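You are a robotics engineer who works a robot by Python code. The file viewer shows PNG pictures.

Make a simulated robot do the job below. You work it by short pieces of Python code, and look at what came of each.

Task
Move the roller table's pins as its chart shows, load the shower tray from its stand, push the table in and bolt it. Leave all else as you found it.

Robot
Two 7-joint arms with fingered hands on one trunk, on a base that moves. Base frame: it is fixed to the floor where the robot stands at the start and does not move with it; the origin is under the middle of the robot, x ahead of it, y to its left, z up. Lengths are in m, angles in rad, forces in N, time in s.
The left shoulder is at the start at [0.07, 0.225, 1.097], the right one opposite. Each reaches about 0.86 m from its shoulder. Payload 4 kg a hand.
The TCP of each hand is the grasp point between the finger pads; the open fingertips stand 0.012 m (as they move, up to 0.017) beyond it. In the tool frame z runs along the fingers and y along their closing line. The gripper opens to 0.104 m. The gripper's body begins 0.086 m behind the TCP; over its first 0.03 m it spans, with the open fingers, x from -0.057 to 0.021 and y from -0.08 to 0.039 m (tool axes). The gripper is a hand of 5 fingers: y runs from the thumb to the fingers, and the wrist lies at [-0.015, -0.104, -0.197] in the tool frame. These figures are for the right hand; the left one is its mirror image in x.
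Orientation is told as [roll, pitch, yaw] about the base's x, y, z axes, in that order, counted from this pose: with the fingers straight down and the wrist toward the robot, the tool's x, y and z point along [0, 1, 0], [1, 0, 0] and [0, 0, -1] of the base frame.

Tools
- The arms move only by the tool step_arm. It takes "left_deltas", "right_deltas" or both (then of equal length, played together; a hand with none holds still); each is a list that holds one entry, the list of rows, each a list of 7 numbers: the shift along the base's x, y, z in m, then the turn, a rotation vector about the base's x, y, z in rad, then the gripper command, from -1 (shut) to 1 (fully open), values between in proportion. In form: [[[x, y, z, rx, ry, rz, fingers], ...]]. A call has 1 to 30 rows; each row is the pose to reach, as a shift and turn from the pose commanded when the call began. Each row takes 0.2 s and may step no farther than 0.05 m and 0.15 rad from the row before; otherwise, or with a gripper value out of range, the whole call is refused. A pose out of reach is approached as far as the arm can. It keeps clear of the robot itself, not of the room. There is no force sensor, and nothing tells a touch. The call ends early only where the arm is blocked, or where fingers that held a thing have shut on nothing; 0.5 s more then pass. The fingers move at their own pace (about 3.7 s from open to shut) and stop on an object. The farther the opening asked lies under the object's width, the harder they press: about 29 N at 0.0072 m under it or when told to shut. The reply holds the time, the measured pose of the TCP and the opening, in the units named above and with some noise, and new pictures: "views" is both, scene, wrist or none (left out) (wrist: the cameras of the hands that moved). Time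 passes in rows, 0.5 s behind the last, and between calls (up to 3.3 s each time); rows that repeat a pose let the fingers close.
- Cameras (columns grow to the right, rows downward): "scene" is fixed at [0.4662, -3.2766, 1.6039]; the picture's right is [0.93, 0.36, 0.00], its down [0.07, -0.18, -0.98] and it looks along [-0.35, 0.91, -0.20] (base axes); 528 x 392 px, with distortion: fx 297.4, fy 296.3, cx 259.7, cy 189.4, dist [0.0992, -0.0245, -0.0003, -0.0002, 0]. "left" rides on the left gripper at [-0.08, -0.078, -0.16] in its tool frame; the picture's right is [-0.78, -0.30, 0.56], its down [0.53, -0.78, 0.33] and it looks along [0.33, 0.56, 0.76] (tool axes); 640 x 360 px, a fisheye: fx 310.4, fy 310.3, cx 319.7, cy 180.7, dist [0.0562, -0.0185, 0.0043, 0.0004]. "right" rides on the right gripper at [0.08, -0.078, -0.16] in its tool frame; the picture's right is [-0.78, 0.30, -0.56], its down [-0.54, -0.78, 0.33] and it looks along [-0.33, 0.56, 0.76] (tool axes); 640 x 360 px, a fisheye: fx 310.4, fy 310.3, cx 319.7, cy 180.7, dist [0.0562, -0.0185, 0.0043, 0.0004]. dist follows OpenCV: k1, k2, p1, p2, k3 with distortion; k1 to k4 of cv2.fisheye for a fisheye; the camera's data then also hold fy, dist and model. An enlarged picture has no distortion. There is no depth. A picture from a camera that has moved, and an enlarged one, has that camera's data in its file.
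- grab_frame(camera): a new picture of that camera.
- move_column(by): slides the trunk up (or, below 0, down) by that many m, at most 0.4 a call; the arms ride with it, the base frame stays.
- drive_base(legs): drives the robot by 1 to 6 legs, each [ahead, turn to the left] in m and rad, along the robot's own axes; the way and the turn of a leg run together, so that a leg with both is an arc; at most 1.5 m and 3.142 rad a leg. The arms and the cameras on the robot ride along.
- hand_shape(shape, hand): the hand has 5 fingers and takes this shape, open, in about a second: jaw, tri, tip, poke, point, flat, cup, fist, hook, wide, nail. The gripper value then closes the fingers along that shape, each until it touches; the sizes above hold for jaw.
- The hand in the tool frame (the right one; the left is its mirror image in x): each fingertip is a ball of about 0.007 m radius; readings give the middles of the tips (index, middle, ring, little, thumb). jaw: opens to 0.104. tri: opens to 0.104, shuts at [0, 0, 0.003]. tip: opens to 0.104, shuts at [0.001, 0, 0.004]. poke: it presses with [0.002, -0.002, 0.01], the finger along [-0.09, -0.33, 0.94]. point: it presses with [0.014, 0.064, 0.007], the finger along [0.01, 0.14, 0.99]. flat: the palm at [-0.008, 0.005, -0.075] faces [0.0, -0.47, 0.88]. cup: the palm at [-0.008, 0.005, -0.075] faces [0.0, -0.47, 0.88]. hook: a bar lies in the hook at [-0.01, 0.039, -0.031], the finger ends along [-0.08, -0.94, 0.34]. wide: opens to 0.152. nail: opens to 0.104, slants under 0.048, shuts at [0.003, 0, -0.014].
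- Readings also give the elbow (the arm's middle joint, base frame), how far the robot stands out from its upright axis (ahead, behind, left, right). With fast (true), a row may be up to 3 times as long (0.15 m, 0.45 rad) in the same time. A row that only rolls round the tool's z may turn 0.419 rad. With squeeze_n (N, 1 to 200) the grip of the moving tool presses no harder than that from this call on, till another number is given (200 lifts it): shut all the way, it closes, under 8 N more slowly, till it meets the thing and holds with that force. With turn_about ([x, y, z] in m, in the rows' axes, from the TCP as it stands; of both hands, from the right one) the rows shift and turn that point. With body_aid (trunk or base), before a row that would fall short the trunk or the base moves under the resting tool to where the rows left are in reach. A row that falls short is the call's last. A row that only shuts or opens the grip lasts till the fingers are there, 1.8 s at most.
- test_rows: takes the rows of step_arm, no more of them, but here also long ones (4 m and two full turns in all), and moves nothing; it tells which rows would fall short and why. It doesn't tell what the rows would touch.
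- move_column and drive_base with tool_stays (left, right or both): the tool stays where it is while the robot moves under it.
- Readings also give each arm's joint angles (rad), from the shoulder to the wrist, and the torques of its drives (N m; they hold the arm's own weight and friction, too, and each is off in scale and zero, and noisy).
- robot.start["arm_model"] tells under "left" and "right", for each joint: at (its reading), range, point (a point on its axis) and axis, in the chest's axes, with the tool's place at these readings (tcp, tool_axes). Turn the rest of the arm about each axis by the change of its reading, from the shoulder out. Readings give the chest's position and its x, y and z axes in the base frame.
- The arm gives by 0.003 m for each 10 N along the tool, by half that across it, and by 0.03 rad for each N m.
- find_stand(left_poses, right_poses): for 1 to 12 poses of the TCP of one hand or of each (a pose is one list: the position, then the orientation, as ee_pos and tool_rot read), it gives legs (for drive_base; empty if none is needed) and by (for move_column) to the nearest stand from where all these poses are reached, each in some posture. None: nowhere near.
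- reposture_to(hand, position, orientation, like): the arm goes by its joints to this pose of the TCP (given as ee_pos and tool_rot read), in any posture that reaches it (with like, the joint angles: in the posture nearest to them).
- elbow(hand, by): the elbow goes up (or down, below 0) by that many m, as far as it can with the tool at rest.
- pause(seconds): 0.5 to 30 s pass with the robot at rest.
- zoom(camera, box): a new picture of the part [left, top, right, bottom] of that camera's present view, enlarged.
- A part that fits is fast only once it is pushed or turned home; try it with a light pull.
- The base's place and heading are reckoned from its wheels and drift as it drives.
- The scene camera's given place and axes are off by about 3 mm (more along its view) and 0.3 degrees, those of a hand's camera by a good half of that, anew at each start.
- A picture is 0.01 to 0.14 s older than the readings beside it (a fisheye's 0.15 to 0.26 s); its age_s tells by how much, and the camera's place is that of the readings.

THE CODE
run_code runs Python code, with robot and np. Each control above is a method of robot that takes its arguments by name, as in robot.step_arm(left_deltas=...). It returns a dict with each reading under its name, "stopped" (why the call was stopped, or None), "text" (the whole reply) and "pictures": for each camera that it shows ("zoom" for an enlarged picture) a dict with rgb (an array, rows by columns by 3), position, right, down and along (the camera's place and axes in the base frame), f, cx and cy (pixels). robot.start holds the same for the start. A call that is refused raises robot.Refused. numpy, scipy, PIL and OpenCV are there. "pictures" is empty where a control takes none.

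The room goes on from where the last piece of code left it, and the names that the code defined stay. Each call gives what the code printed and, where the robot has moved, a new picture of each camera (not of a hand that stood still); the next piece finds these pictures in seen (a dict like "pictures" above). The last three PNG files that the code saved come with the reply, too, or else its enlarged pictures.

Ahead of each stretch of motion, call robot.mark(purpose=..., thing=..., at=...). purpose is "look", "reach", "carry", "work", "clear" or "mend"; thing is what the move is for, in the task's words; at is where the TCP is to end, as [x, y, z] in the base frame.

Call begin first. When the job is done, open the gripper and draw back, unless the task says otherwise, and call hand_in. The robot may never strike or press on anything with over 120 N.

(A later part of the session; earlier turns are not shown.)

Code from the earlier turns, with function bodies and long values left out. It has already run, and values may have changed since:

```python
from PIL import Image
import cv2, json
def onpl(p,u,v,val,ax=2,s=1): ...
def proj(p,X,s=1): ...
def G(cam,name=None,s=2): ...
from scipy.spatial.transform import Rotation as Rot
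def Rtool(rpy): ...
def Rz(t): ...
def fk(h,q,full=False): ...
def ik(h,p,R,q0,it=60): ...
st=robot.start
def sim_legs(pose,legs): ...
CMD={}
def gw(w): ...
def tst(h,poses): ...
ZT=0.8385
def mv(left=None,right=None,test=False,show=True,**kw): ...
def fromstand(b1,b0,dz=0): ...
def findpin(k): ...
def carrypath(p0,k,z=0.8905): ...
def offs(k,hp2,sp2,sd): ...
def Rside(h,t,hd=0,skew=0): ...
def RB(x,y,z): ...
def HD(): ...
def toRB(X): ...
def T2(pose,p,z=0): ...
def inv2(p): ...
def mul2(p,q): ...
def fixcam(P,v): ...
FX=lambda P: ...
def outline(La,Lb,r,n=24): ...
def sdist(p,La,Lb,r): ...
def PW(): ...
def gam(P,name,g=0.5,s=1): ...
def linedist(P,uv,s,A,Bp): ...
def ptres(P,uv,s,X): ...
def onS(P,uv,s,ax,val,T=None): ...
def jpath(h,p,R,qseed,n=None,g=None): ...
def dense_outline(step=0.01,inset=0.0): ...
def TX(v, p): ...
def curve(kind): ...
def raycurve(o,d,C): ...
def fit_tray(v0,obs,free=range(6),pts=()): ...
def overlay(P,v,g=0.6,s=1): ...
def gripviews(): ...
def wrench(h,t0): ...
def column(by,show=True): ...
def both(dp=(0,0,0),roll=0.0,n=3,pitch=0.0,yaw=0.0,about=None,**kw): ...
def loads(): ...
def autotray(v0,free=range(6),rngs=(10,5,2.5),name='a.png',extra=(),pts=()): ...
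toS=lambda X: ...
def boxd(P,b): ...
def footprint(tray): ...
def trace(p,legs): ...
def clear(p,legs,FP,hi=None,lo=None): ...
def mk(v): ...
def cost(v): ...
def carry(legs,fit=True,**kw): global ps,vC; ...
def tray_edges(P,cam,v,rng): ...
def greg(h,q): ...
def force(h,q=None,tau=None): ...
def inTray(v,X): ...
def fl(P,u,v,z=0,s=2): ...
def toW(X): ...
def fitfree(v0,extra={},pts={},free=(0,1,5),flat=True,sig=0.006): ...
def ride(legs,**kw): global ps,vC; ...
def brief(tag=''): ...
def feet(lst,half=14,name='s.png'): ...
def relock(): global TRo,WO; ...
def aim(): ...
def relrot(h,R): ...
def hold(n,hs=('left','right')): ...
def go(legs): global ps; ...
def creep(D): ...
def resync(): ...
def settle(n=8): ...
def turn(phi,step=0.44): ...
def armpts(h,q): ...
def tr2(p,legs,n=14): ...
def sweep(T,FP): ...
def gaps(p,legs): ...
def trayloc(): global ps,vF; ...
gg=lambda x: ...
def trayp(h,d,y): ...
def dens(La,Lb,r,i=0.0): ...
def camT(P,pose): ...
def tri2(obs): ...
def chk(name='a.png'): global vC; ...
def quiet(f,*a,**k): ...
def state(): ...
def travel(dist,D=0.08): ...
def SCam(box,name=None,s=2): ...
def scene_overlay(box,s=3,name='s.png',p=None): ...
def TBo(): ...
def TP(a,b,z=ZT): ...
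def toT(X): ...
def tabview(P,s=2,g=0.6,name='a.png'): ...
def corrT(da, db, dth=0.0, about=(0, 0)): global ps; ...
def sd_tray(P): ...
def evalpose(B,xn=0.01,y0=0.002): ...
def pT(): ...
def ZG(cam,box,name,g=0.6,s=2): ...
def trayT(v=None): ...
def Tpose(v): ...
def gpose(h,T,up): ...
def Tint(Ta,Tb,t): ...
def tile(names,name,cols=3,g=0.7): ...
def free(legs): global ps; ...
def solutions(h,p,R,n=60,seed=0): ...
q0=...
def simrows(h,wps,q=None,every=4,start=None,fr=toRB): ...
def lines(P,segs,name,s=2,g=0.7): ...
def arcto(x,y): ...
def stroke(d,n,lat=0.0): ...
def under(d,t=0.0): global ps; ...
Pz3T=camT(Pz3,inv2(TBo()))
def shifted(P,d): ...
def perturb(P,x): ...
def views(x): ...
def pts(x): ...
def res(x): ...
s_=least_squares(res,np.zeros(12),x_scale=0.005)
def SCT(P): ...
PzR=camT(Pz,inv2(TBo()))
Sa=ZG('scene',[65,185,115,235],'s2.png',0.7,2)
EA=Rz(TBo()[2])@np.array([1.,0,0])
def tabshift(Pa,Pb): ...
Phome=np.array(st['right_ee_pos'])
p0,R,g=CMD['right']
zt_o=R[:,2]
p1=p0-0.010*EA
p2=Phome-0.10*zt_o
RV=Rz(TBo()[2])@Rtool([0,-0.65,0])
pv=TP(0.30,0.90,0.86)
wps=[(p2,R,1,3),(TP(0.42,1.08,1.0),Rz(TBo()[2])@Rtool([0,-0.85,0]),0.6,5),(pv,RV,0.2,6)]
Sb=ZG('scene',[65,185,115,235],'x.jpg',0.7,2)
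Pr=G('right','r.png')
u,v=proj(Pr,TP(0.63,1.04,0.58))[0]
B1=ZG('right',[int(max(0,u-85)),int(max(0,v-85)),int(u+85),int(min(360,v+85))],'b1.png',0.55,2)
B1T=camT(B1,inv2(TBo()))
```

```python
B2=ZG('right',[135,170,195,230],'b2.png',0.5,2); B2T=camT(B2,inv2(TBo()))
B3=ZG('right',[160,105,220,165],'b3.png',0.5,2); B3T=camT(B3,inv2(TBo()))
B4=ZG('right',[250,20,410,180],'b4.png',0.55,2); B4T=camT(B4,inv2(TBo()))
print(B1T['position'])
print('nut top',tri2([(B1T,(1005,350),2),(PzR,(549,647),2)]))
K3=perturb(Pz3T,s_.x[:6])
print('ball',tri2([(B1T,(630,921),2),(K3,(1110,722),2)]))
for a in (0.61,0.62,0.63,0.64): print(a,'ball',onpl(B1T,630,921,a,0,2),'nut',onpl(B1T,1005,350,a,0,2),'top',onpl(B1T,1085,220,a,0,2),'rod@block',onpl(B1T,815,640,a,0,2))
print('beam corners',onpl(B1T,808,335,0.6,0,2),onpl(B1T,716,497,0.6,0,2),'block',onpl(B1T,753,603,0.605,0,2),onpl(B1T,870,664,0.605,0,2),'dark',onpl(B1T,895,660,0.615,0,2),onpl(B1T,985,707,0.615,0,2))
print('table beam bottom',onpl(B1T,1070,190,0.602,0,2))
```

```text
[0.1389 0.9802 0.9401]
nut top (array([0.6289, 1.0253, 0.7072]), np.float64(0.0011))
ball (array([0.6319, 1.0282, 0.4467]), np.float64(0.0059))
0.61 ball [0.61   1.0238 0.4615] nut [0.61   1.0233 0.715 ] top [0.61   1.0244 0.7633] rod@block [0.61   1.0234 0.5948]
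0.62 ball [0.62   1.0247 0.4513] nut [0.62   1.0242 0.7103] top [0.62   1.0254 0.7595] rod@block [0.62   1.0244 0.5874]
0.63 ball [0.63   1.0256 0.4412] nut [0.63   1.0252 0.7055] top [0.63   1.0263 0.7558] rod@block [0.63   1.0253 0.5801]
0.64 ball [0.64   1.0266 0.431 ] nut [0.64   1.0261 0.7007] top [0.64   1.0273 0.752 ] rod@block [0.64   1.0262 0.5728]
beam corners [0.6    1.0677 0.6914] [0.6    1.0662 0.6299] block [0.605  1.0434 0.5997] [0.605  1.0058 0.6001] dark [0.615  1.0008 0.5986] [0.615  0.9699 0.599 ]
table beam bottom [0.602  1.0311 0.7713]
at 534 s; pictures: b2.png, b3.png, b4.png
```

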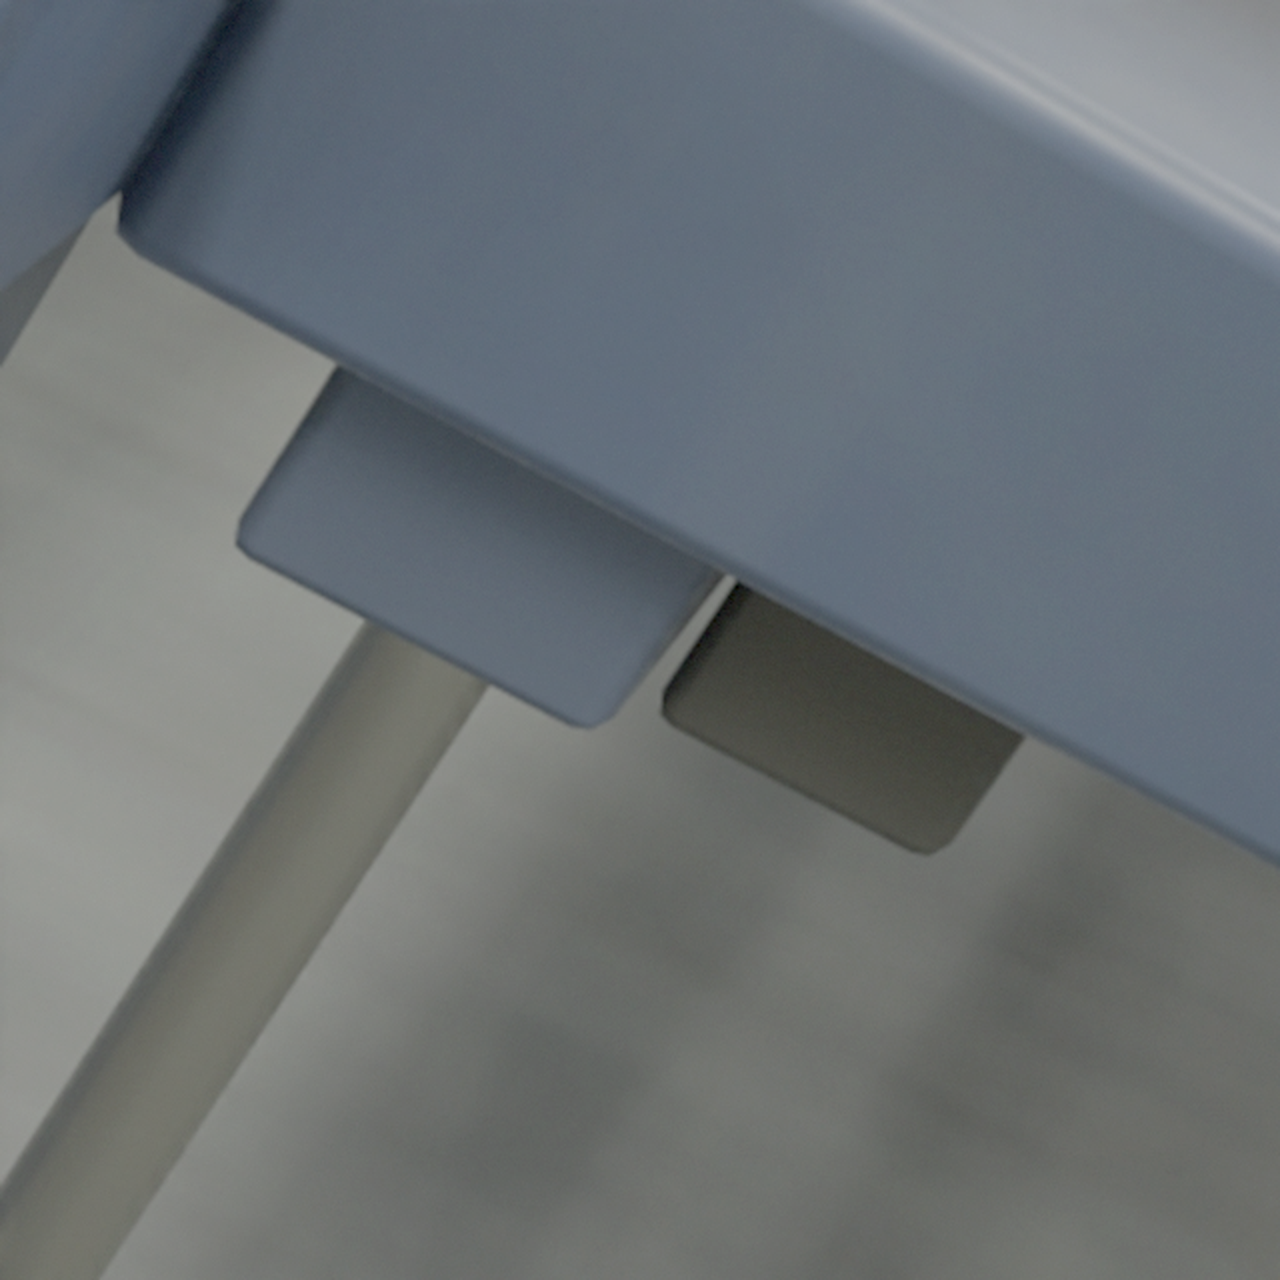

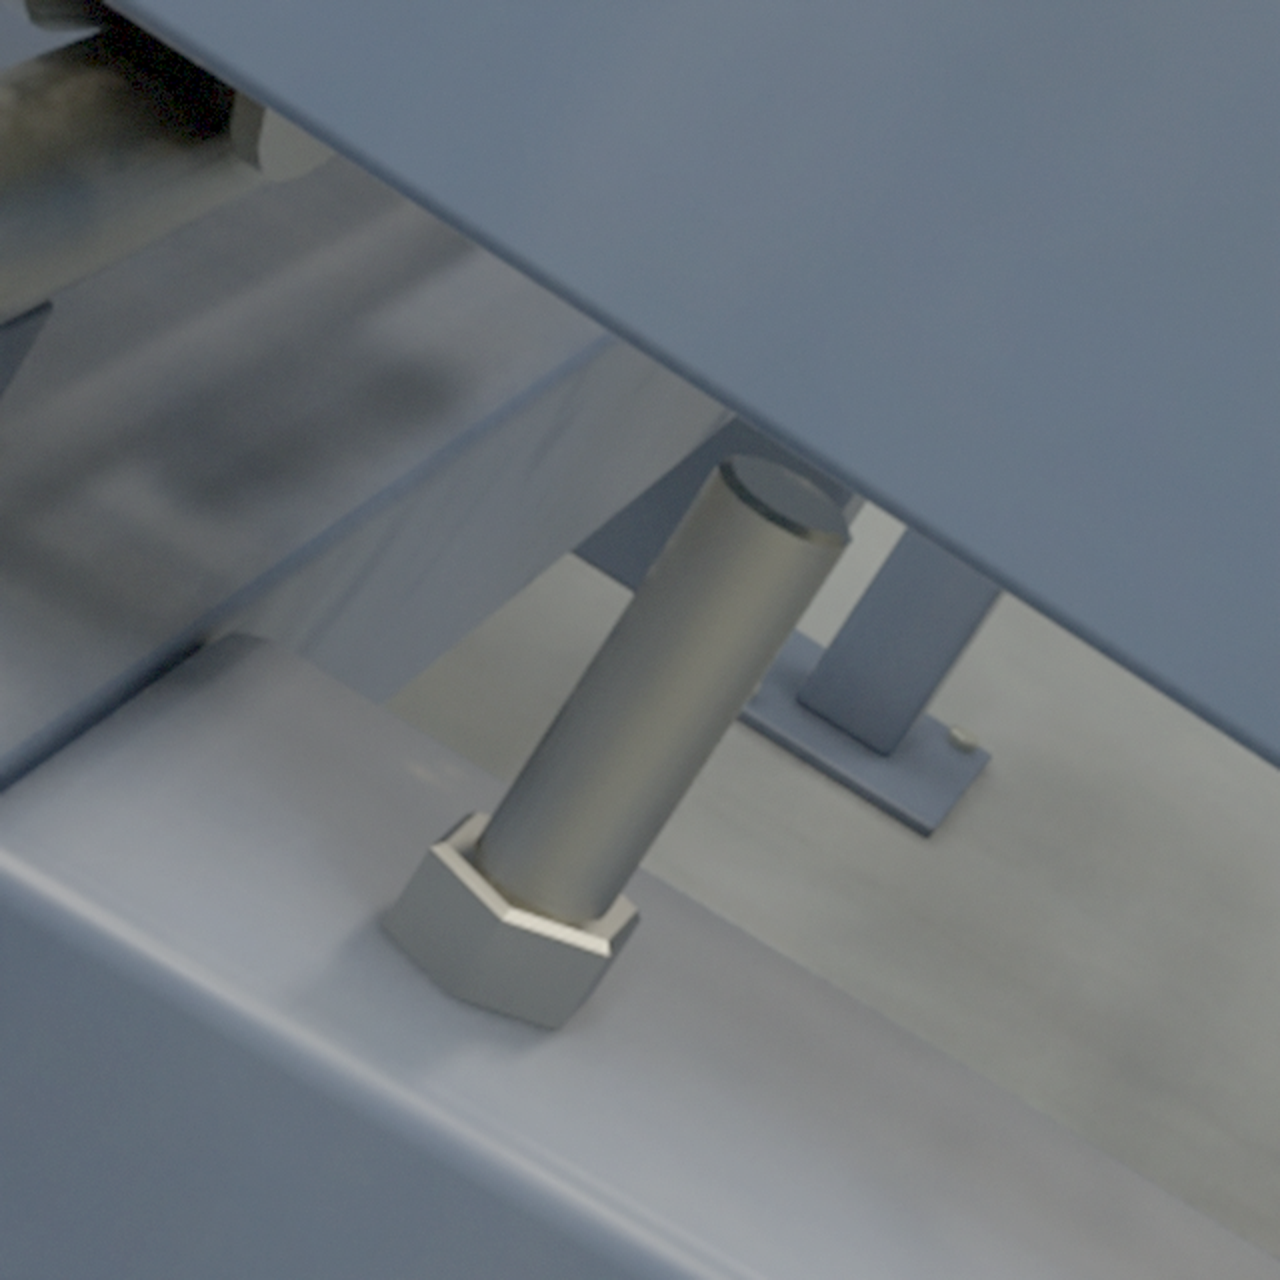

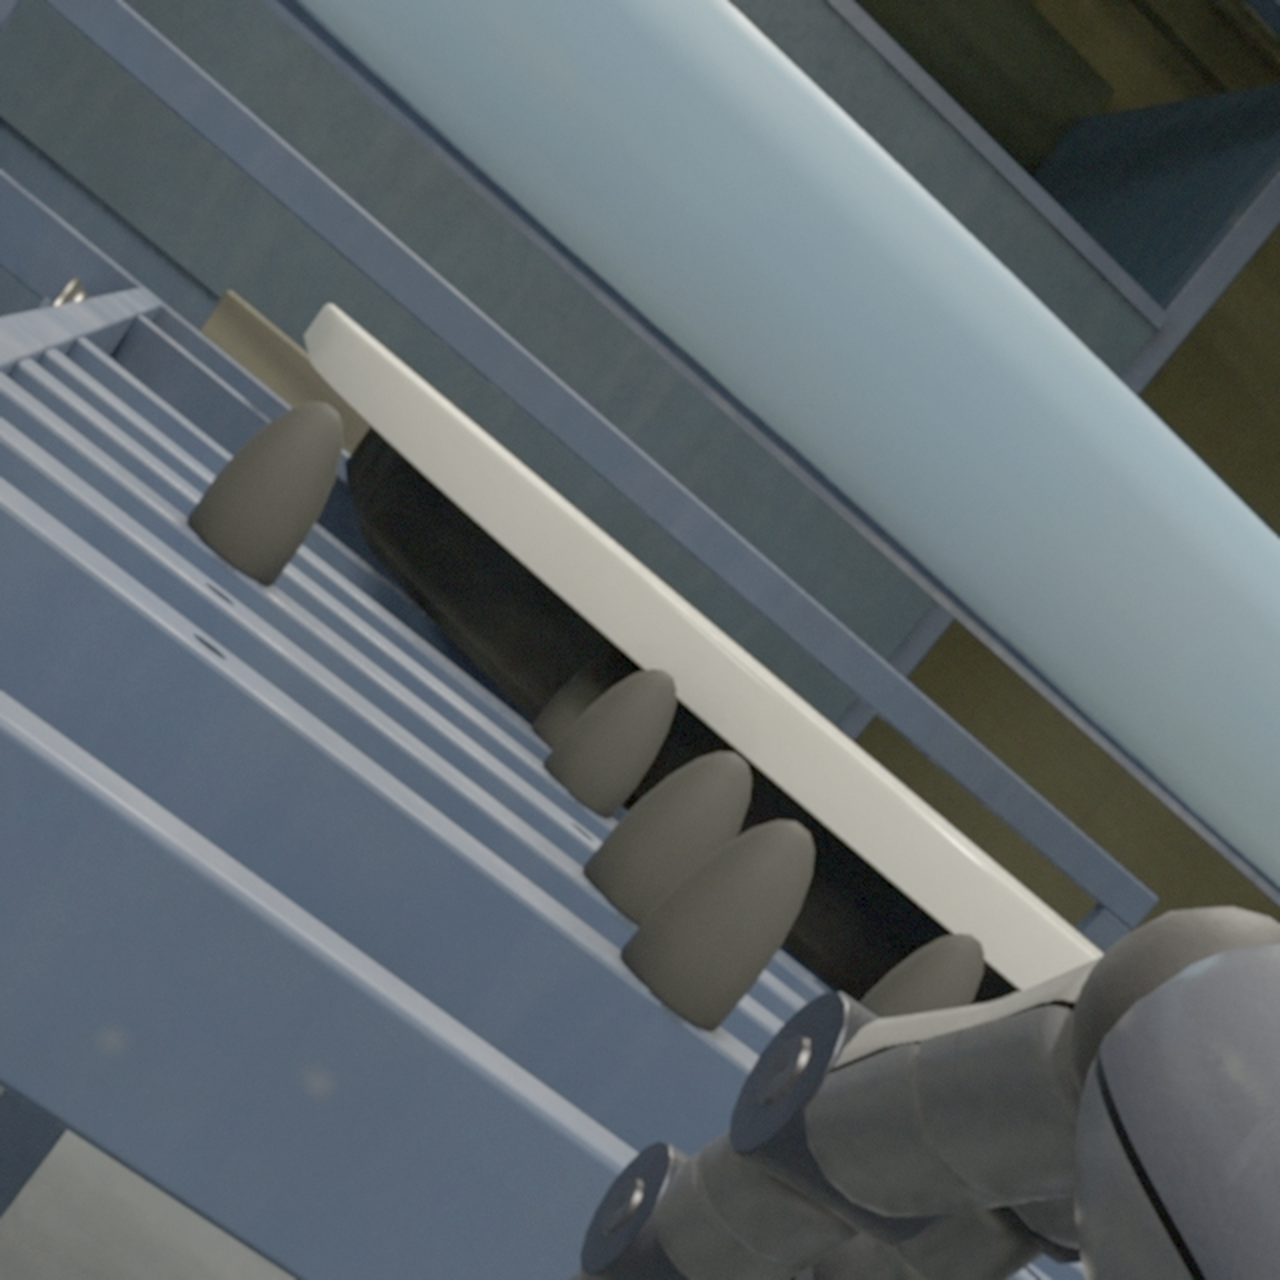

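```python
print('legB far edge',onpl(B1T,700,512,0.658,0,2),onpl(B1T,235,1275,0.658,0,2),'near',onpl(B1T,600,600,0.598,0,2),'legA',onpl(B1T,347,787,0.484,0,2),onpl(B1T,200,910,0.424,0,2))
KN=np.array([0.628,1.025,0.443])
BOX={'rail':[(-0.79,1.065,0.62),(2.4,1.15,0.695)],'bar':[(-0.75,1.093,0.69),(2.4,1.122,0.76)],'legA':[(0.42,1.07,0),(0.488,1.14,0.63)],'legB':[(0.595,1.07,0),(0.662,1.14,0.63)],
'cross':[(0.597,-0.1,0.625),(0.66,1.35,0.695)],'side':[(0.597,1.285,0.625),(2.4,1.35,0.695)],'guide':[(0.603,0.965,0.595),(0.655,1.047,0.63)],'table':[(0.6,-0.09,0.768),(2.4,1.32,0.84)],'handle':[(0.59,-0.09,0.962),(0.652,1.32,1.025)],'post':[(0.6,1.275,0.8),(0.645,1.32,1.0)],
'cab':[(0.6,1.72,0),(0.9,2.38,0.8)],'desk':[(0.41,1.705,0.7),(0.9,2.38,0.93)],'fleg':[(-0.79,1.07,0),(-0.71,1.145,0.86)]}
def bd(X,k):
    lo,hi=BOX[k]; return np.linalg.norm(np.maximum(np.maximum(np.array(lo)-X,X-np.array(hi)),0),axis=-1)
def spheres(h,q,base,cz,w=0.062):
    x,Rc,P,Ax=fk(h,q,True); m=1 if h=='right' else -1; S=[]
    for t in np.linspace(0,1,6): S.append((P[1]+(P[3]-P[1])*t,0.06,'up'))
    for t in np.linspace(0,1,6): S.append((P[3]+(P[5]-P[3])*t,0.055,'fore'))
    y=w/2+0.007
    for p,r,n in [((-0.015,-0.07,-0.135),0.042,'wr'),((-0.017,-0.025,-0.095),0.042,'palm'),((0.08,-0.078,-0.16),0.03,'cam'),((0,-y,0.003),0.01,'th'),((0,-y-0.004,-0.03),0.012,'th2'),((0,-0.04,-0.07),0.022,'th3'),
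                  ((0.006,y,0.003),0.01,'ix'),((-0.043,y,-0.012),0.01,'li'),((0.01,y+0.018,-0.03),0.012,'ix2'),((-0.045,y+0.015,-0.04),0.012,'li2'),((0.008,0.025,-0.075),0.018,'k1'),((-0.042,0.02,-0.08),0.018,'k2')]:
        S.append((x+Rc@(np.array(p)*[m,1,1]),r,n))
    X=np.array([s[0] for s in S])@Rz(base[2]).T+[base[0],base[1],cz]
    return X,np.array([s[1] for s in S]),[s[2] for s in S]
def clear(h,q,base,cz,w=0.062,top=3):
    X,r,n=spheres(h,q,base,cz,w); o={}
    for k in BOX:
        d=bd(X,k)-r; i=d.argmin(); o[k]=(round(float(d[i]),3),n[i],k)
    return sorted(o.values())[:top]
def Rhand(psi,th,rho):
    dt=np.array([0,0.467,0.884]); dt/=np.linalg.norm(dt); xt=np.array([1.,0,0]); A=np.c_[dt,np.cross(xt,dt),xt]
    return Rz(psi)@Rot.from_rotvec([0,th,0]).as_matrix()@Rot.from_rotvec([rho,0,0]).as_matrix()@A.T
def toC(p,R,base,cz): return Rz(-base[2])@(np.array(p)-[base[0],base[1],cz]),Rz(-base[2])@R
for base in [(0.09,1.28,-0.4),(0.09,1.29,-0.25)]:
  for cz in (0.97,):
    for psi,th,rho in [(0.45,0.6,0),(0.6,0.6,0),(0.6,0.75,0),(0.45,0.6,-0.4),(0.35,0.6,-0.7)]:
        p,R=toC(KN,Rhand(psi,th,rho),base,cz); so=solutions('right',p,R,20)
        so=[(clear('right',q,base,cz),m,q,P) for m,q,P in so if abs(q[4])<2.2 and abs(q[2])<2]
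        so.sort(key=lambda s:-s[1])
        print(base,cz,(psi,th,rho),len(so),[(s[0],s[2].round(2),(Rz(base[2])@s[3][3]+[base[0],base[1],cz]).round(2)) for s in so[:1]])
```

```text
legB far edge [0.658  1.0787 0.5828] [0.658  1.0789 0.1643] near [0.598  1.0779 0.5804] legA [0.484  1.0786 0.5912] [0.424  1.0729 0.6085]
(0.09, 1.28, -0.4) 0.97 (0.45, 0.6, 0) 12 [([(0.009, 'th', 'legB'), (0.03, 'cam', 'cross'), (0.034, 'cam', 'guide')], array([ 0.6 ,  0.38, -1.22,  1.03,  0.52, -0.1 ,  1.76]), array([0.19, 0.88, 0.72]))]
(0.09, 1.28, -0.4) 0.97 (0.6, 0.6, 0) 15 [([(0.013, 'th', 'legB'), (0.022, 'cam', 'cross'), (0.026, 'cam', 'guide')], array([ 0.9 ,  0.37, -1.81,  0.92,  0.96,  0.16,  1.74]), array([0.25, 0.86, 0.77]))]
(0.09, 1.28, -0.4) 0.97 (0.6, 0.75, 0) 13 [([(-0.002, 'cam', 'cross'), (0.004, 'cam', 'guide'), (0.012, 'th', 'legB')], array([ 0.77,  0.39, -1.42,  1.  , -1.9 ,  0.23, -2.  ]), array([0.23, 0.86, 0.75]))]
(0.09, 1.28, -0.4) 0.97 (0.45, 0.6, -0.4) 14 [([(0.015, 'th', 'legB'), (0.033, 'cam', 'rail'), (0.046, 'cam', 'cross')], array([ 0.62,  0.38, -1.25,  1.02,  0.57, -0.03,  1.35]), array([0.2 , 0.88, 0.72]))]
(0.09, 1.28, -0.4) 0.97 (0.35, 0.6, -0.7) 12 [([(0.011, 'cam', 'rail'), (0.014, 'cam', 'legA'), (0.018, 'th', 'legB')], array([ 0.53,  0.35, -1.08,  1.07,  0.08, -0.08,  1.43]), array([0.18, 0.89, 0.7 ]))]
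(0.09, 1.29, -0.25) 0.97 (0.45, 0.6, 0) 11 [([(0.009, 'th', 'legB'), (0.03, 'cam', 'cross'), (0.034, 'cam', 'guide')], array([ 0.43,  0.53, -0.99,  1.18,  0.45, -0.13,  1.78]), array([0.19, 0.87, 0.71]))]
(0.09, 1.29, -0.25) 0.97 (0.6, 0.6, 0) 15 [([(0.013, 'th', 'legB'), (0.022, 'cam', 'cross'), (0.026, 'cam', 'guide')], array([ 0.77,  0.6 , -1.61,  1.08,  1.15,  0.12,  1.45]), array([0.25, 0.84, 0.77]))]
(0.09, 1.29, -0.25) 0.97 (0.6, 0.75, 0) 12 [([(-0.002, 'cam', 'cross'), (0.004, 'cam', 'guide'), (0.012, 'th', 'legB')], array([ 0.6 ,  0.57, -1.17,  1.16,  1.04, -0.27,  1.24]), array([0.22, 0.85, 0.74]))]
(0.09, 1.29, -0.25) 0.97 (0.45, 0.6, -0.4) 13 [([(0.015, 'th', 'legB'), (0.033, 'cam', 'rail'), (0.046, 'cam', 'cross')], array([ 0.47,  0.55, -1.05,  1.16,  0.19, -0.05,  1.69]), array([0.2 , 0.87, 0.72]))]
(0.09, 1.29, -0.25) 0.97 (0.35, 0.6, -0.7) 11 [([(0.011, 'cam', 'rail'), (0.014, 'cam', 'legA'), (0.018, 'th', 'legB')], array([ 0.4 ,  0.52, -0.95,  1.21, -0.26, -0.11,  1.8 ]), array([0.19, 0.88, 0.7 ]))]
at 534 s; pictures: none, as the robot has not moved
```

```python
BOX['legA']=[(0.42,1.074,0),(0.488,1.14,0.63)]; BOX['legB']=[(0.596,1.076,0),(0.662,1.14,0.63)]
base=(0.09,1.29,-0.3); cz=0.97; out=[]
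for psi in (0.15,0.25,0.35,0.45,0.6):
  for th in (0.1,0.25,0.4,0.55):
    for rho in (-0.4,-0.2,0,0.3,0.6):
        q=np.array([0.43,0.53,-0.99,1.18,0.45,-0.13,1.78]); cl=[]; ok=True
        for dz in (0,0.05,0.1):
            q,e,P=ik('right',*toC(KN+[0,0,dz],Rhand(psi,th,rho),base,cz),q); ok&=e<1e-3
            if dz==0: q0=q.copy()
            X,r,n=spheres('right',q,base,cz,0.058)
            D=np.min([bd(X,k)-r for k in BOX],0); cl.append(D)
        D=np.min(cl,0); big=[i for i in range(len(n)) if not n[i].startswith('th')]; thb=[i for i in range(len(n)) if n[i].startswith('th')]
        if ok: out.append((round(D[big].min(),3),n[big[D[big].argmin()]],round(D[thb].min(),3),psi,th,rho,q0.round(2)))
out.sort(key=lambda s:-s[0])
for o in out[:25]: print(*o)
```

```text
0.047 li 0.019 0.35 0.1 0.6 [ 0.45  0.29 -1.14  0.66  0.7   0.61  2.22]
0.047 li 0.022 0.45 0.1 0.6 [ 0.55  0.29 -1.38  0.56  0.75  0.71  2.35]
0.043 palm 0.018 0.35 0.25 0.6 [ 0.39  0.37 -1.01  0.91  0.71  0.3   2.1 ]
0.04 k1 0.016 0.35 0.1 0.3 [ 0.42  0.25 -0.98  0.62  0.51  0.64  1.99]
0.04 k1 0.018 0.45 0.1 0.3 [ 0.52  0.26 -1.21  0.51  0.57  0.74  2.11]
0.039 palm 0.02 0.45 0.25 0.6 [ 0.54  0.42 -1.33  0.84  0.82  0.42  2.21]
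0.039 up 0.022 0.6 0.1 0.6 [ 0.64  0.16 -1.7   0.2   0.74  0.94  2.63]
0.035 up 0.017 0.25 0.1 0.6 [ 0.35  0.24 -0.9   0.73  0.63  0.53  2.11]
0.034 palm 0.016 0.35 0.4 0.6 [ 0.32  0.38 -0.83  1.07  0.66 -0.    2.01]
0.033 palm 0.02 0.6 0.25 0.6 [ 0.71  0.39 -1.7   0.69  0.83  0.6   2.44]
0.032 k1 0.015 0.35 0.25 0.3 [ 0.35  0.34 -0.89  0.89  0.5   0.33  1.92]
0.032 k1 0.017 0.45 0.25 0.3 [ 0.49  0.39 -1.18  0.81  0.62  0.43  2.  ]
0.03 up 0.013 0.25 0.25 0.3 [ 0.24  0.25 -0.64  0.94  0.38  0.25  1.84]
0.03 palm 0.016 0.45 0.4 0.6 [ 0.5   0.47 -1.2   1.01  0.83  0.13  2.09]
0.028 palm 0.021 0.6 0.25 0.3 [ 0.66  0.38 -1.56  0.65  0.69  0.62  2.19]
0.024 up 0.013 0.25 0.1 0.3 [ 0.32  0.2  -0.73  0.7   0.41  0.56  1.9 ]
0.024 k1 0.013 0.25 0.4 0.3 [ 0.2   0.25 -0.56  1.1   0.32 -0.03  1.83]
0.024 palm 0.009 0.35 0.55 0.6 [ 0.28  0.35 -0.69  1.18  0.53 -0.29  2.01]
0.024 k1 0.016 0.45 0.4 0.3 [ 0.47  0.45 -1.12  0.99  0.64  0.16  1.93]
0.023 up 0.017 0.25 0.25 0.6 [ 0.26  0.28 -0.72  0.96  0.57  0.21  2.01]
0.023 k1 0.015 0.35 0.1 0 [ 0.39  0.22 -0.82  0.6   0.31  0.67  1.77]
0.023 k1 0.014 0.35 0.4 0.3 [ 0.32  0.37 -0.81  1.05  0.47  0.05  1.88]
0.023 k1 0.017 0.45 0.1 0 [ 0.49  0.23 -1.05  0.47  0.39  0.78  1.86]
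0.023 palm 0.016 0.6 0.4 0.6 [ 0.77  0.48 -1.73  0.9   0.93  0.35  2.34]
0.02 palm 0.01 0.45 0.55 0.6 [ 0.44  0.47 -1.    1.13  0.75 -0.17  2.02]
at 534 s; pictures: none, as the robot has not moved
```

```python
print('bar axis',onpl(B1T,0,497,1.108,1,2),onpl(B1T,800,130,1.108,1,2))
RK=Rhand(0.38,0.27,0.6); GOAL=np.array([0.09,1.285,-0.3]); CZ=0.98
b0=pT(); d=GOAL[:2]-b0[:2]; ch=np.arctan2(d[1],d[0]); t=2*(GOAL[2]-ch); LEGS=[[0,ch-t/2-b0[2]],[np.hypot(*d)/np.sinc(t/2/np.pi),t]]; print(LEGS)
Rride=Rhand(0.25,0.35,0.3)
pr,Rr=toC([0.42,0.90,0.63],Rride,GOAL,CZ); print('right RB',pr+[0,0,1.25])
qr,e,P=ik('right',pr,Rr,[0.0,0.5,-0.5,1.7,0.5,0.0,2.0]); print(qr.round(2),e,P[3])
pl_,Rl=np.array([0.33,0.36,-0.24]),Rtool([0,-1.0,0])
ql,e,P=ik('left',pl_,Rl,st['left_joint angles']); print(ql.round(2),e,P[3])
for s in np.linspace(0,2,13):
    b=sim_legs(b0,[np.array(LEGS[0])*min(s,1),np.array(LEGS[1])*max(s-1,0)])
    print(b.round(2),clear('right',qr,b,1.25,top=1),clear('left',ql,b,1.25,top=2))
for cz in (1.18,1.1,1.04,CZ): print(cz,clear('right',qr,GOAL,cz,top=2),clear('left',ql,GOAL,cz,top=2))
Wr=[(RB(*(pr+[0,0,1.25])),Rz(HD())@Rr,gw(0.066),16)]; Wl=[(RB(*(pl_+[0,0,1.25])),Rz(HD())@Rl,None,16)]
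qq=simrows('right',Wr,fr=toRB); simrows('left',Wl)
print(tst('right',[w[:2] for w in Wr]),tst('left',[w[:2] for w in Wl]), np.linalg.norm(Rot.from_matrix(Wr[0][1]@CMD['right'][1].T).as_rotvec()))
```

```text
bar axis [0.3851 1.108  0.7143] [0.6526 1.108  0.721 ]
[[0, np.float64(-1.2127287715373511)], [np.float64(0.3980951303159155), np.float64(0.9137287715373511)]]
right RB [ 0.429  -0.2703  0.9   ]
[-0.6   0.9  -0.04  2.04  0.5  -0.1   2.03] 7.298815521750573e-06 [-0.0299 -0.4822 -0.182 ]
[-0.9   0.04  0.64  2.4  -0.98  0.38  1.51] 1.486450395107918e-06 [-0.177   0.2505 -0.2184]
[-0.19  1.55 -0.  ] [(0.118, 'k2', 'bar')] [(0.26, 'ix', 'desk'), (0.488, 'ix', 'cab')]
[-0.19  1.55 -0.2 ] [(0.075, 'li2', 'bar')] [(0.203, 'ix', 'desk'), (0.433, 'ix', 'cab')]
[-0.19  1.55 -0.41] [(0.074, 'li2', 'bar')] [(0.164, 'li', 'desk'), (0.392, 'th', 'cab')]
[-0.19  1.55 -0.61] [(0.085, 'li', 'bar')] [(0.14, 'li', 'desk'), (0.366, 'li', 'cab')]
[-0.19  1.55 -0.81] [(0.098, 'li', 'bar')] [(0.166, 'palm', 'desk'), (0.345, 'ix', 'handle')]
[-0.19  1.55 -1.01] [(0.101, 'li', 'bar')] [(0.194, 'wr', 'desk'), (0.291, 'li', 'handle')]
[-0.19  1.55 -1.21] [(0.092, 'li2', 'bar')] [(0.209, 'fore', 'desk'), (0.278, 'li', 'handle')]
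[-0.16  1.49 -1.06] [(0.128, 'palm', 'bar')] [(0.195, 'fore', 'desk'), (0.235, 'li', 'handle')]
[-0.12  1.43 -0.91] [(0.165, 'fore', 'bar')] [(0.181, 'fore', 'desk'), (0.201, 'li', 'handle')]
[-0.08  1.38 -0.76] [(0.198, 'fore', 'bar')] [(0.165, 'fore', 'desk'), (0.179, 'ix', 'handle')]
[-0.03  1.34 -0.6 ] [(0.229, 'th', 'bar')] [(0.149, 'fore', 'desk'), (0.161, 'ix', 'handle')]
[ 0.03  1.31 -0.45] [(0.229, 'th', 'bar')] [(0.133, 'wr', 'desk'), (0.168, 'ix', 'handle')]
[ 0.09  1.28 -0.3 ] [(0.152, 'ix', 'handle')] [(0.111, 'wr', 'desk'), (0.198, 'ix', 'handle')]
1.18 [(0.145, 'ix', 'table'), (0.174, 'th', 'bar')] [(0.081, 'wr', 'desk'), (0.197, 'ix', 'handle')]
1.1 [(0.142, 'th', 'rail'), (0.147, 'ix', 'table')] [(0.079, 'wr', 'desk'), (0.182, 'li', 'cab')]
1.04 [(0.126, 'th', 'rail'), (0.142, 'ix', 'cross')] [(0.079, 'wr', 'desk'), (0.159, 'li', 'cab')]
0.98 [(0.125, 'th', 'rail'), (0.136, 'th', 'legA')] [(0.079, 'wr', 'desk'), (0.153, 'li2', 'cab')]
right 0 [-0.31  1.01  0.15  1.17 -0.36  0.44  1.44] 0.0 el [ 0.03 -0.5   1.08] wr [ 0.28 -0.64  0.96]
right 4 [-0.57  1.1   0.17  1.51 -0.17  0.22  1.79] 0.0 el [ 0.01 -0.52  1.12] wr [ 0.28 -0.58  0.98]
right 8 [-0.68  1.12  0.14  1.75  0.02  0.08  2.02] 0.0 el [-0.01 -0.52  1.13] wr [ 0.27 -0.51  0.98]
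right 12 [-0.65  1.05  0.04  1.93  0.18 -0.02  2.19] 0.0 el [-0.01 -0.51  1.11] wr [ 0.26 -0.44  0.97]
right 15 [-0.59  0.93 -0.06  2.03  0.27 -0.09  2.28] 0.0 el [-0.03 -0.49  1.07] wr [ 0.24 -0.38  0.96]
left 0 [-0.42  0.58 -0.11  2.38 -0.8  -0.51  1.21] 0.0 el [-0.03  0.41  0.99] wr [0.25 0.27 1.05]
left 4 [-0.63  0.53  0.07  2.42 -0.88 -0.36  1.32] 0.0 el [-0.08  0.4   1.01] wr [0.21 0.3  1.04]
left 8 [-0.8   0.39  0.27  2.44 -0.95 -0.13  1.41] 0.0 el [-0.14  0.36  1.02] wr [0.17 0.33 1.04]
left 12 [-0.88  0.2   0.47  2.43 -0.95  0.14  1.44] 0.0 el [-0.17  0.3   1.03] wr [0.14 0.35 1.03]
left 15 [-0.92  0.09  0.6   2.4  -0.89  0.32  1.42] 0.0 el [-0.18  0.27  1.04] wr [0.11 0.37 1.03]
every row is in reach every row is in reach 1.7151912814255164
at 534 s; pictures: scene
```

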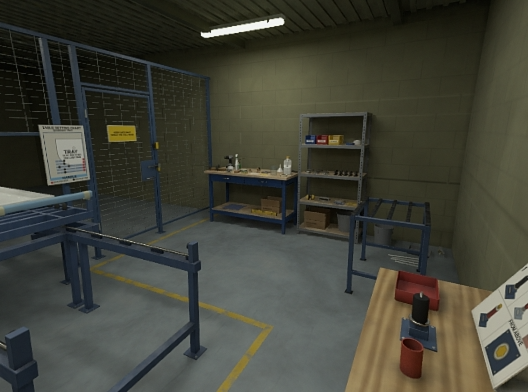

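```python
robot.mark(purpose='reach',thing='table bolt',at=[float(x) for x in TP(*KN)])
Wl=[(RB(0.34,0.325,0.99),Rz(HD())@Rl,None,14)]; Wr=[Wr[0][:3]+(14,)]
mv(left=Wl,right=Wr)
qr,ql=np.array(st['right_joint angles']),np.array(st['left_joint angles']); worst=1
for s in np.linspace(0,2,21):
    b=sim_legs(b0,[np.array(LEGS[0])*min(s,1),np.array(LEGS[1])*max(s-1,0)])
    worst=min(worst,clear('right',qr,b,1.25)[0][0],clear('left',ql,b,1.25)[0][0])
print('worst',worst); assert worst>0.06
free(LEGS)
def ovl(cam,name):
    P=G(cam); PT=camT(P,inv2(TBo())); im=np.array(Image.fromarray((255*(np.asarray(P['rgb'])/255.)**0.6).astype(np.uint8)).resize((1280,720),Image.LANCZOS))
    for k in ('rail','legA','legB','cross','guide','table','desk'):
        lo,hi=map(np.array,BOX[k]); hi=np.minimum(hi,[1.0,9,9])
        for ax in range(3):
            o=[i for i in range(3) if i!=ax]
            for u in (lo,hi):
                for v in (lo,hi):
                    X=np.zeros((80,3)); X[:,ax]=np.linspace(lo[ax],hi[ax],80); X[:,o[0]]=u[o[0]]; X[:,o[1]]=v[o[1]]; X=X[(X-PT['position'])@PT['along']>0.03]
                    if len(X):
                        for w in proj(PT,X,2): cv2.circle(im,tuple(int(x) for x in w.round()),1,(255,0,255),-1)
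    cv2.circle(im,tuple(int(x) for x in proj(PT,KN,2)[0].round()),4,(0,255,0),-1); Image.fromarray(im).save(name); return PT
R1=ovl('right','r.png'); L1=ovl('left','l.png')
```

```text
537.5 left [-1.7667, -3.3461, 0.9905] err [ 0.1 -1.1  0.5] rerr [ 0.003  0.005 -0.006] w 0.0515 q [-0.874, 0.003, 0.482, 2.389, -0.974, 0.333, 1.353] el [-1.2446, -3.3322, 1.0271] tau [-3.22, 3.15, 0.95, 7.29, 0.47, 0.19, -0.06]
537.5 right [-1.7688, -2.7443, 0.9001] err [ 0.3 -1.2  0.1] rerr [ 0.    -0.005 -0.003] w 0.0674 q [-0.592, 0.916, -0.059, 2.037, 0.339, -0.093, 2.201] el [-1.2871, -2.5974, 1.0727] tau [1.75, 9.63, 4.12, 4.59, -0.03, 1.18, 0.04]
worst 0.072
stopped None t 543.8 base [-1.6258, -2.7953, 2.718] chest [-1.6253, -2.7936, 1.2519]
left [-2.0705, -2.9485, 0.9909] [0.0, -1.001, 2.717] w 0.0515 q [-0.88, 0.005, 0.475, 2.393, -0.977, 0.319, 1.353] el [-1.5665, -3.0784, 1.025] tau [-3.66, 1.8, 1.35, 7.09, 0.34, 0.31, -0.11]
right [-1.9061, -2.3687, 0.9007] [1.375, 0.419, 2.088] w 0.0674 q [-0.59, 0.92, -0.059, 2.035, 0.342, -0.093, 2.197] el [-1.4051, -2.3609, 1.0744] tau [1.39, 8.89, 3.95, 4.77, 0.04, 1.17, 0.08]
odom T [ 0.0915  1.3077 -0.279 ]
pT [ 0.09   1.285 -0.3  ]
at 544 s; pictures: scene, right, left, r.png, l.png
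```

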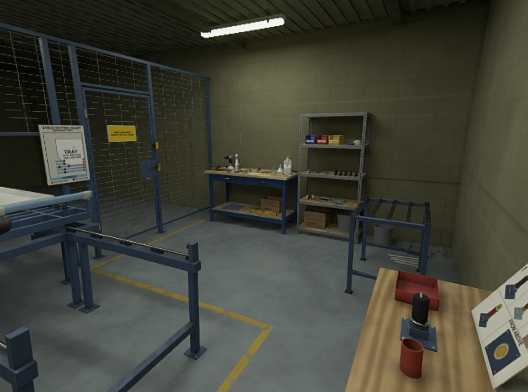

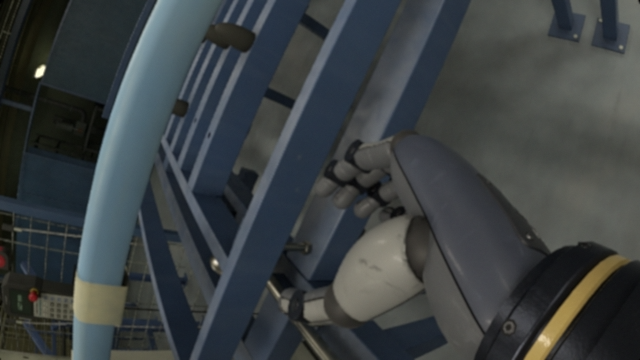

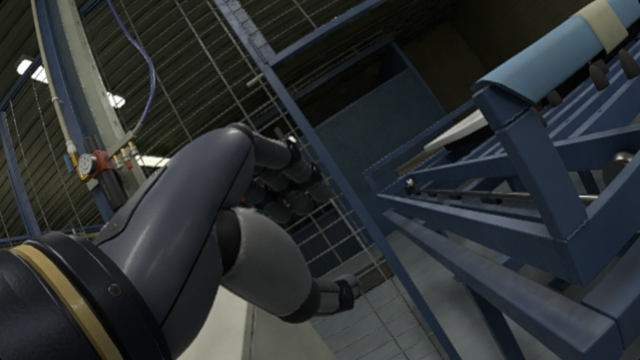

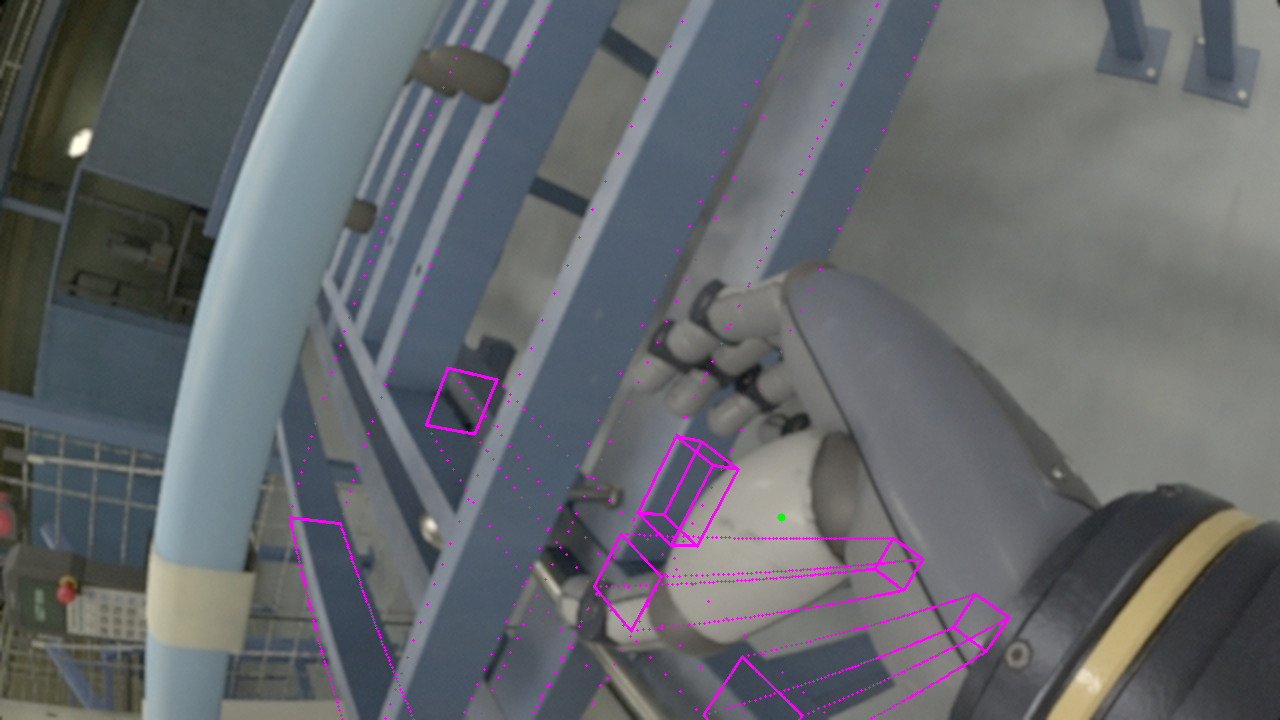

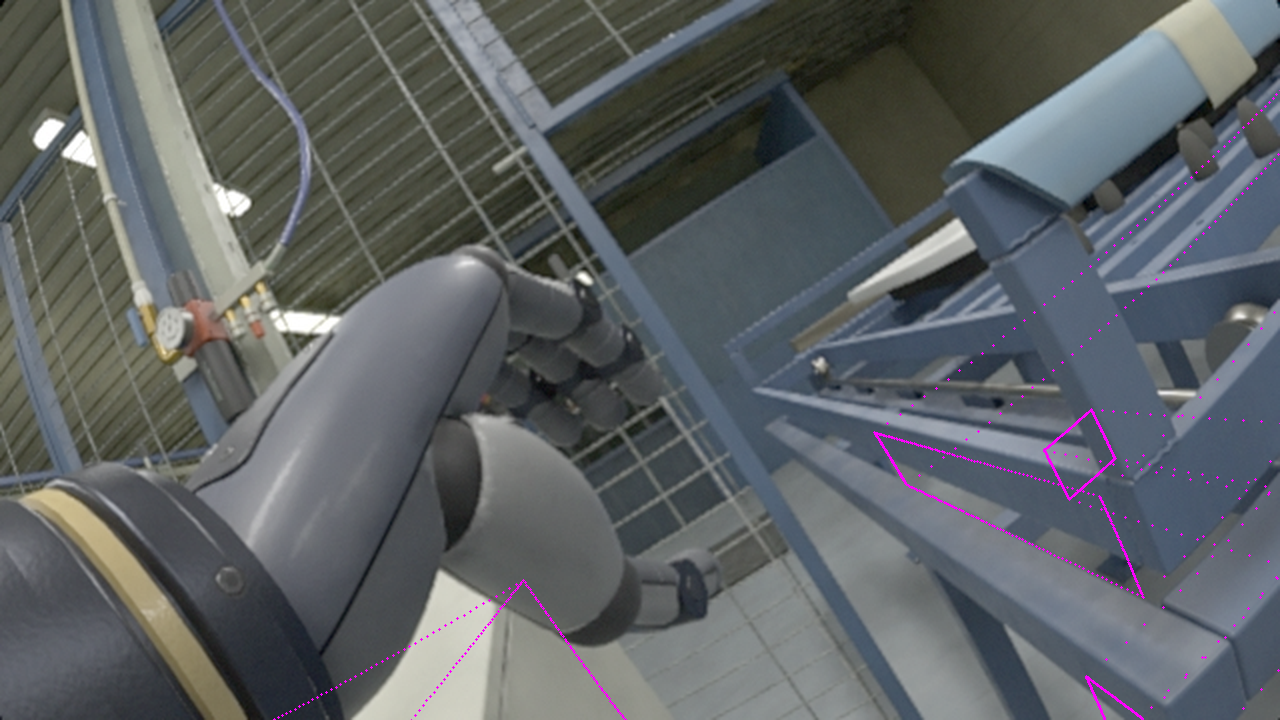

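```python
Zr=ZG('right',[270,215,330,275],'z.png',0.55,2); ZrT=camT(Zr,inv2(TBo()))
print('nut',onpl(R1,612,495,0.706,2,2))
print('table front top edge',onpl(R1,714,0,ZT,2,2),onpl(R1,402,719,ZT,2,2))
print('table corner',onpl(L1,1133,484,ZT,2,2),'far',onpl(L1,754,391,ZT,2,2),'side corner',onpl(L1,1163,705,0.692,2,2))
```

```text
nut [0.6189 1.0117 0.706 ]
table front top edge [0.5818 0.6804 0.8385] [0.5794 1.2069 0.8385]
table corner [0.5881 1.3052 0.8385] far [2.385  1.2881 0.8385] side corner [0.5951 1.3346 0.692 ]
at 544 s; pictures: z.png
```

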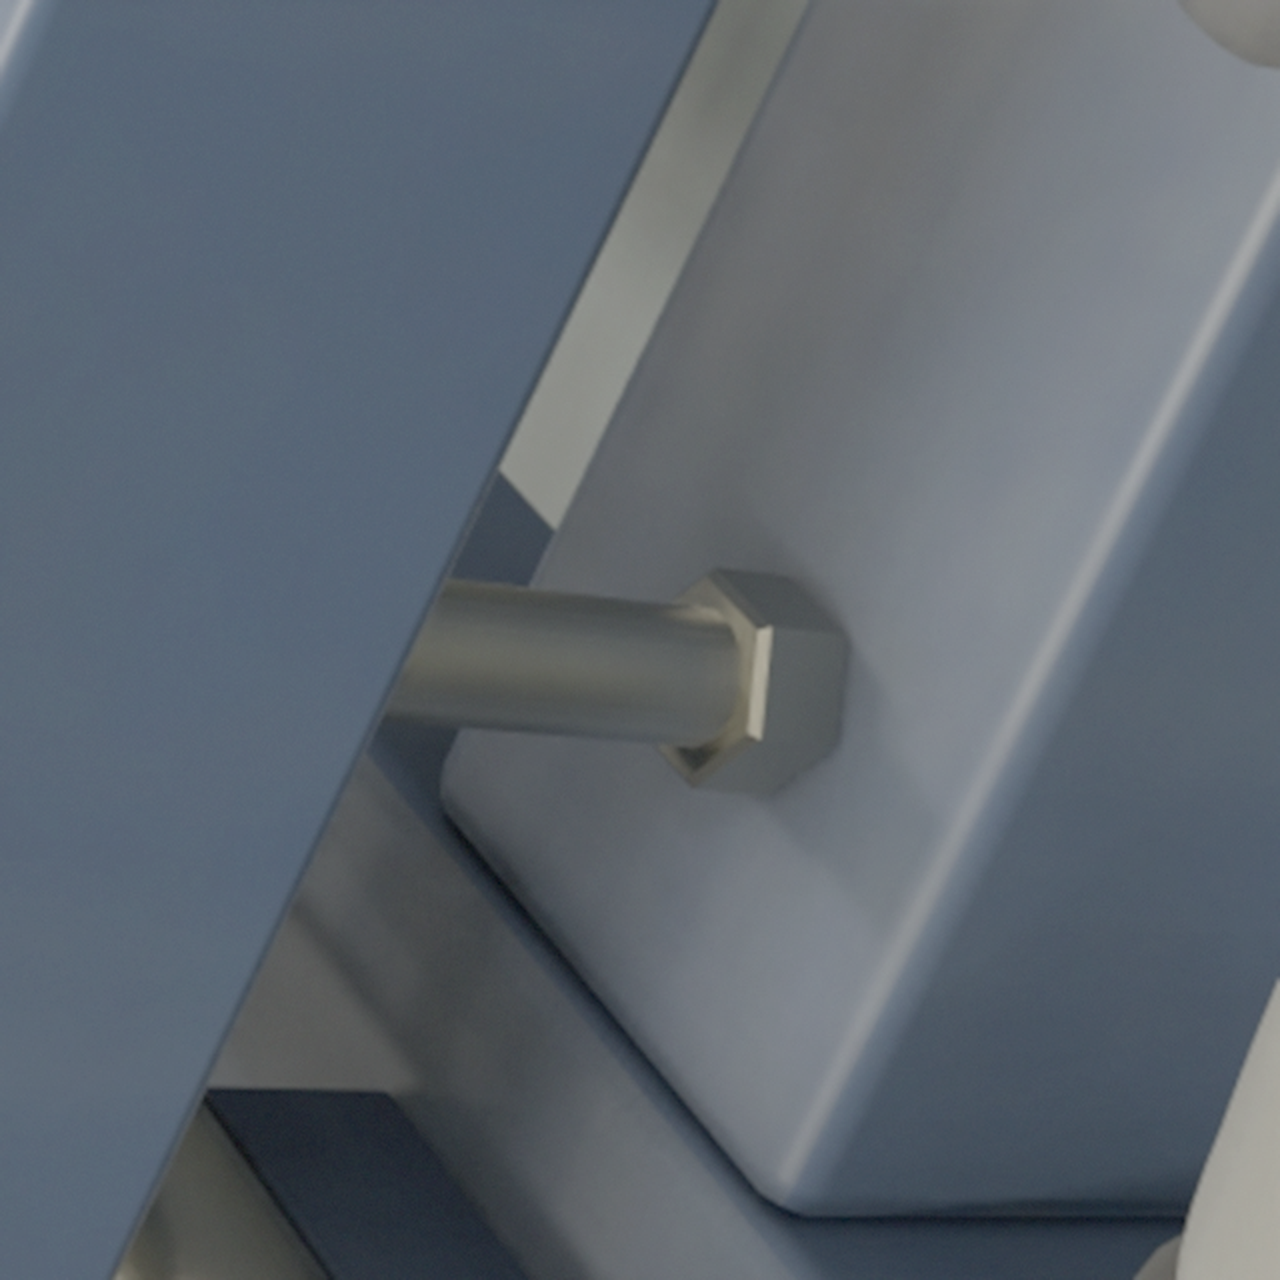

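```python
N=onpl(ZrT,700,676,0.706,2,2); print(N)
corrT(N[0]-0.629,N[1]-1.025,-0.003,about=(0.629,1.025)); ZrT=camT(Zr,inv2(TBo()))
qr,ql=np.array(st['right_joint angles']),np.array(st['left_joint angles'])
for cz in (1.2,1.1,CZ): print(cz,clear('right',qr,pT(),cz,top=2),clear('left',ql,pT(),cz,top=2))
robot.mark(purpose='reach',thing='table bolt',at=[float(x) for x in TP(*KN)])
column(CZ-st['chest position'][2])
R2=ovl('right','r.png'); L2=ovl('left','l.png')
```

```text
[0.623  1.0158 0.706 ]
robot in table frame [ 0.0952  1.2926 -0.297 ]
1.2 [(0.137, 'ix', 'table'), (0.175, 'ix', 'handle')] [(0.108, 'fore', 'desk'), (0.167, 'ix', 'handle')]
1.1 [(0.136, 'th', 'rail'), (0.14, 'ix', 'table')] [(0.106, 'fore', 'desk'), (0.17, 'ix', 'post')]
0.98 [(0.119, 'th', 'rail'), (0.129, 'th', 'legA')] [(0.106, 'fore', 'desk'), (0.151, 'ix', 'cross')]
stopped None t 547.6 base [-1.6258, -2.7953, 2.718] chest [-1.6261, -2.7941, 0.9787]
left [-2.071, -2.9477, 0.7188] [0.002, -0.999, 2.717] w 0.0515 q [-0.881, 0.005, 0.475, 2.395, -0.976, 0.319, 1.351] el [-1.5653, -3.0796, 0.7558] tau [-2.72, 1.61, 1.6, 6.92, 0.44, 0.28, -0.05]
right [-1.907, -2.3691, 0.6274] [1.375, 0.419, 2.088] w 0.0674 q [-0.588, 0.92, -0.059, 2.035, 0.356, -0.093, 2.185] el [-1.402, -2.3612, 0.8041] tau [1.61, 9.0, 3.79, 4.54, -0.03, 1.29, 0.06]
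at 548 s; pictures: scene, right, left, r.png, l.png
```

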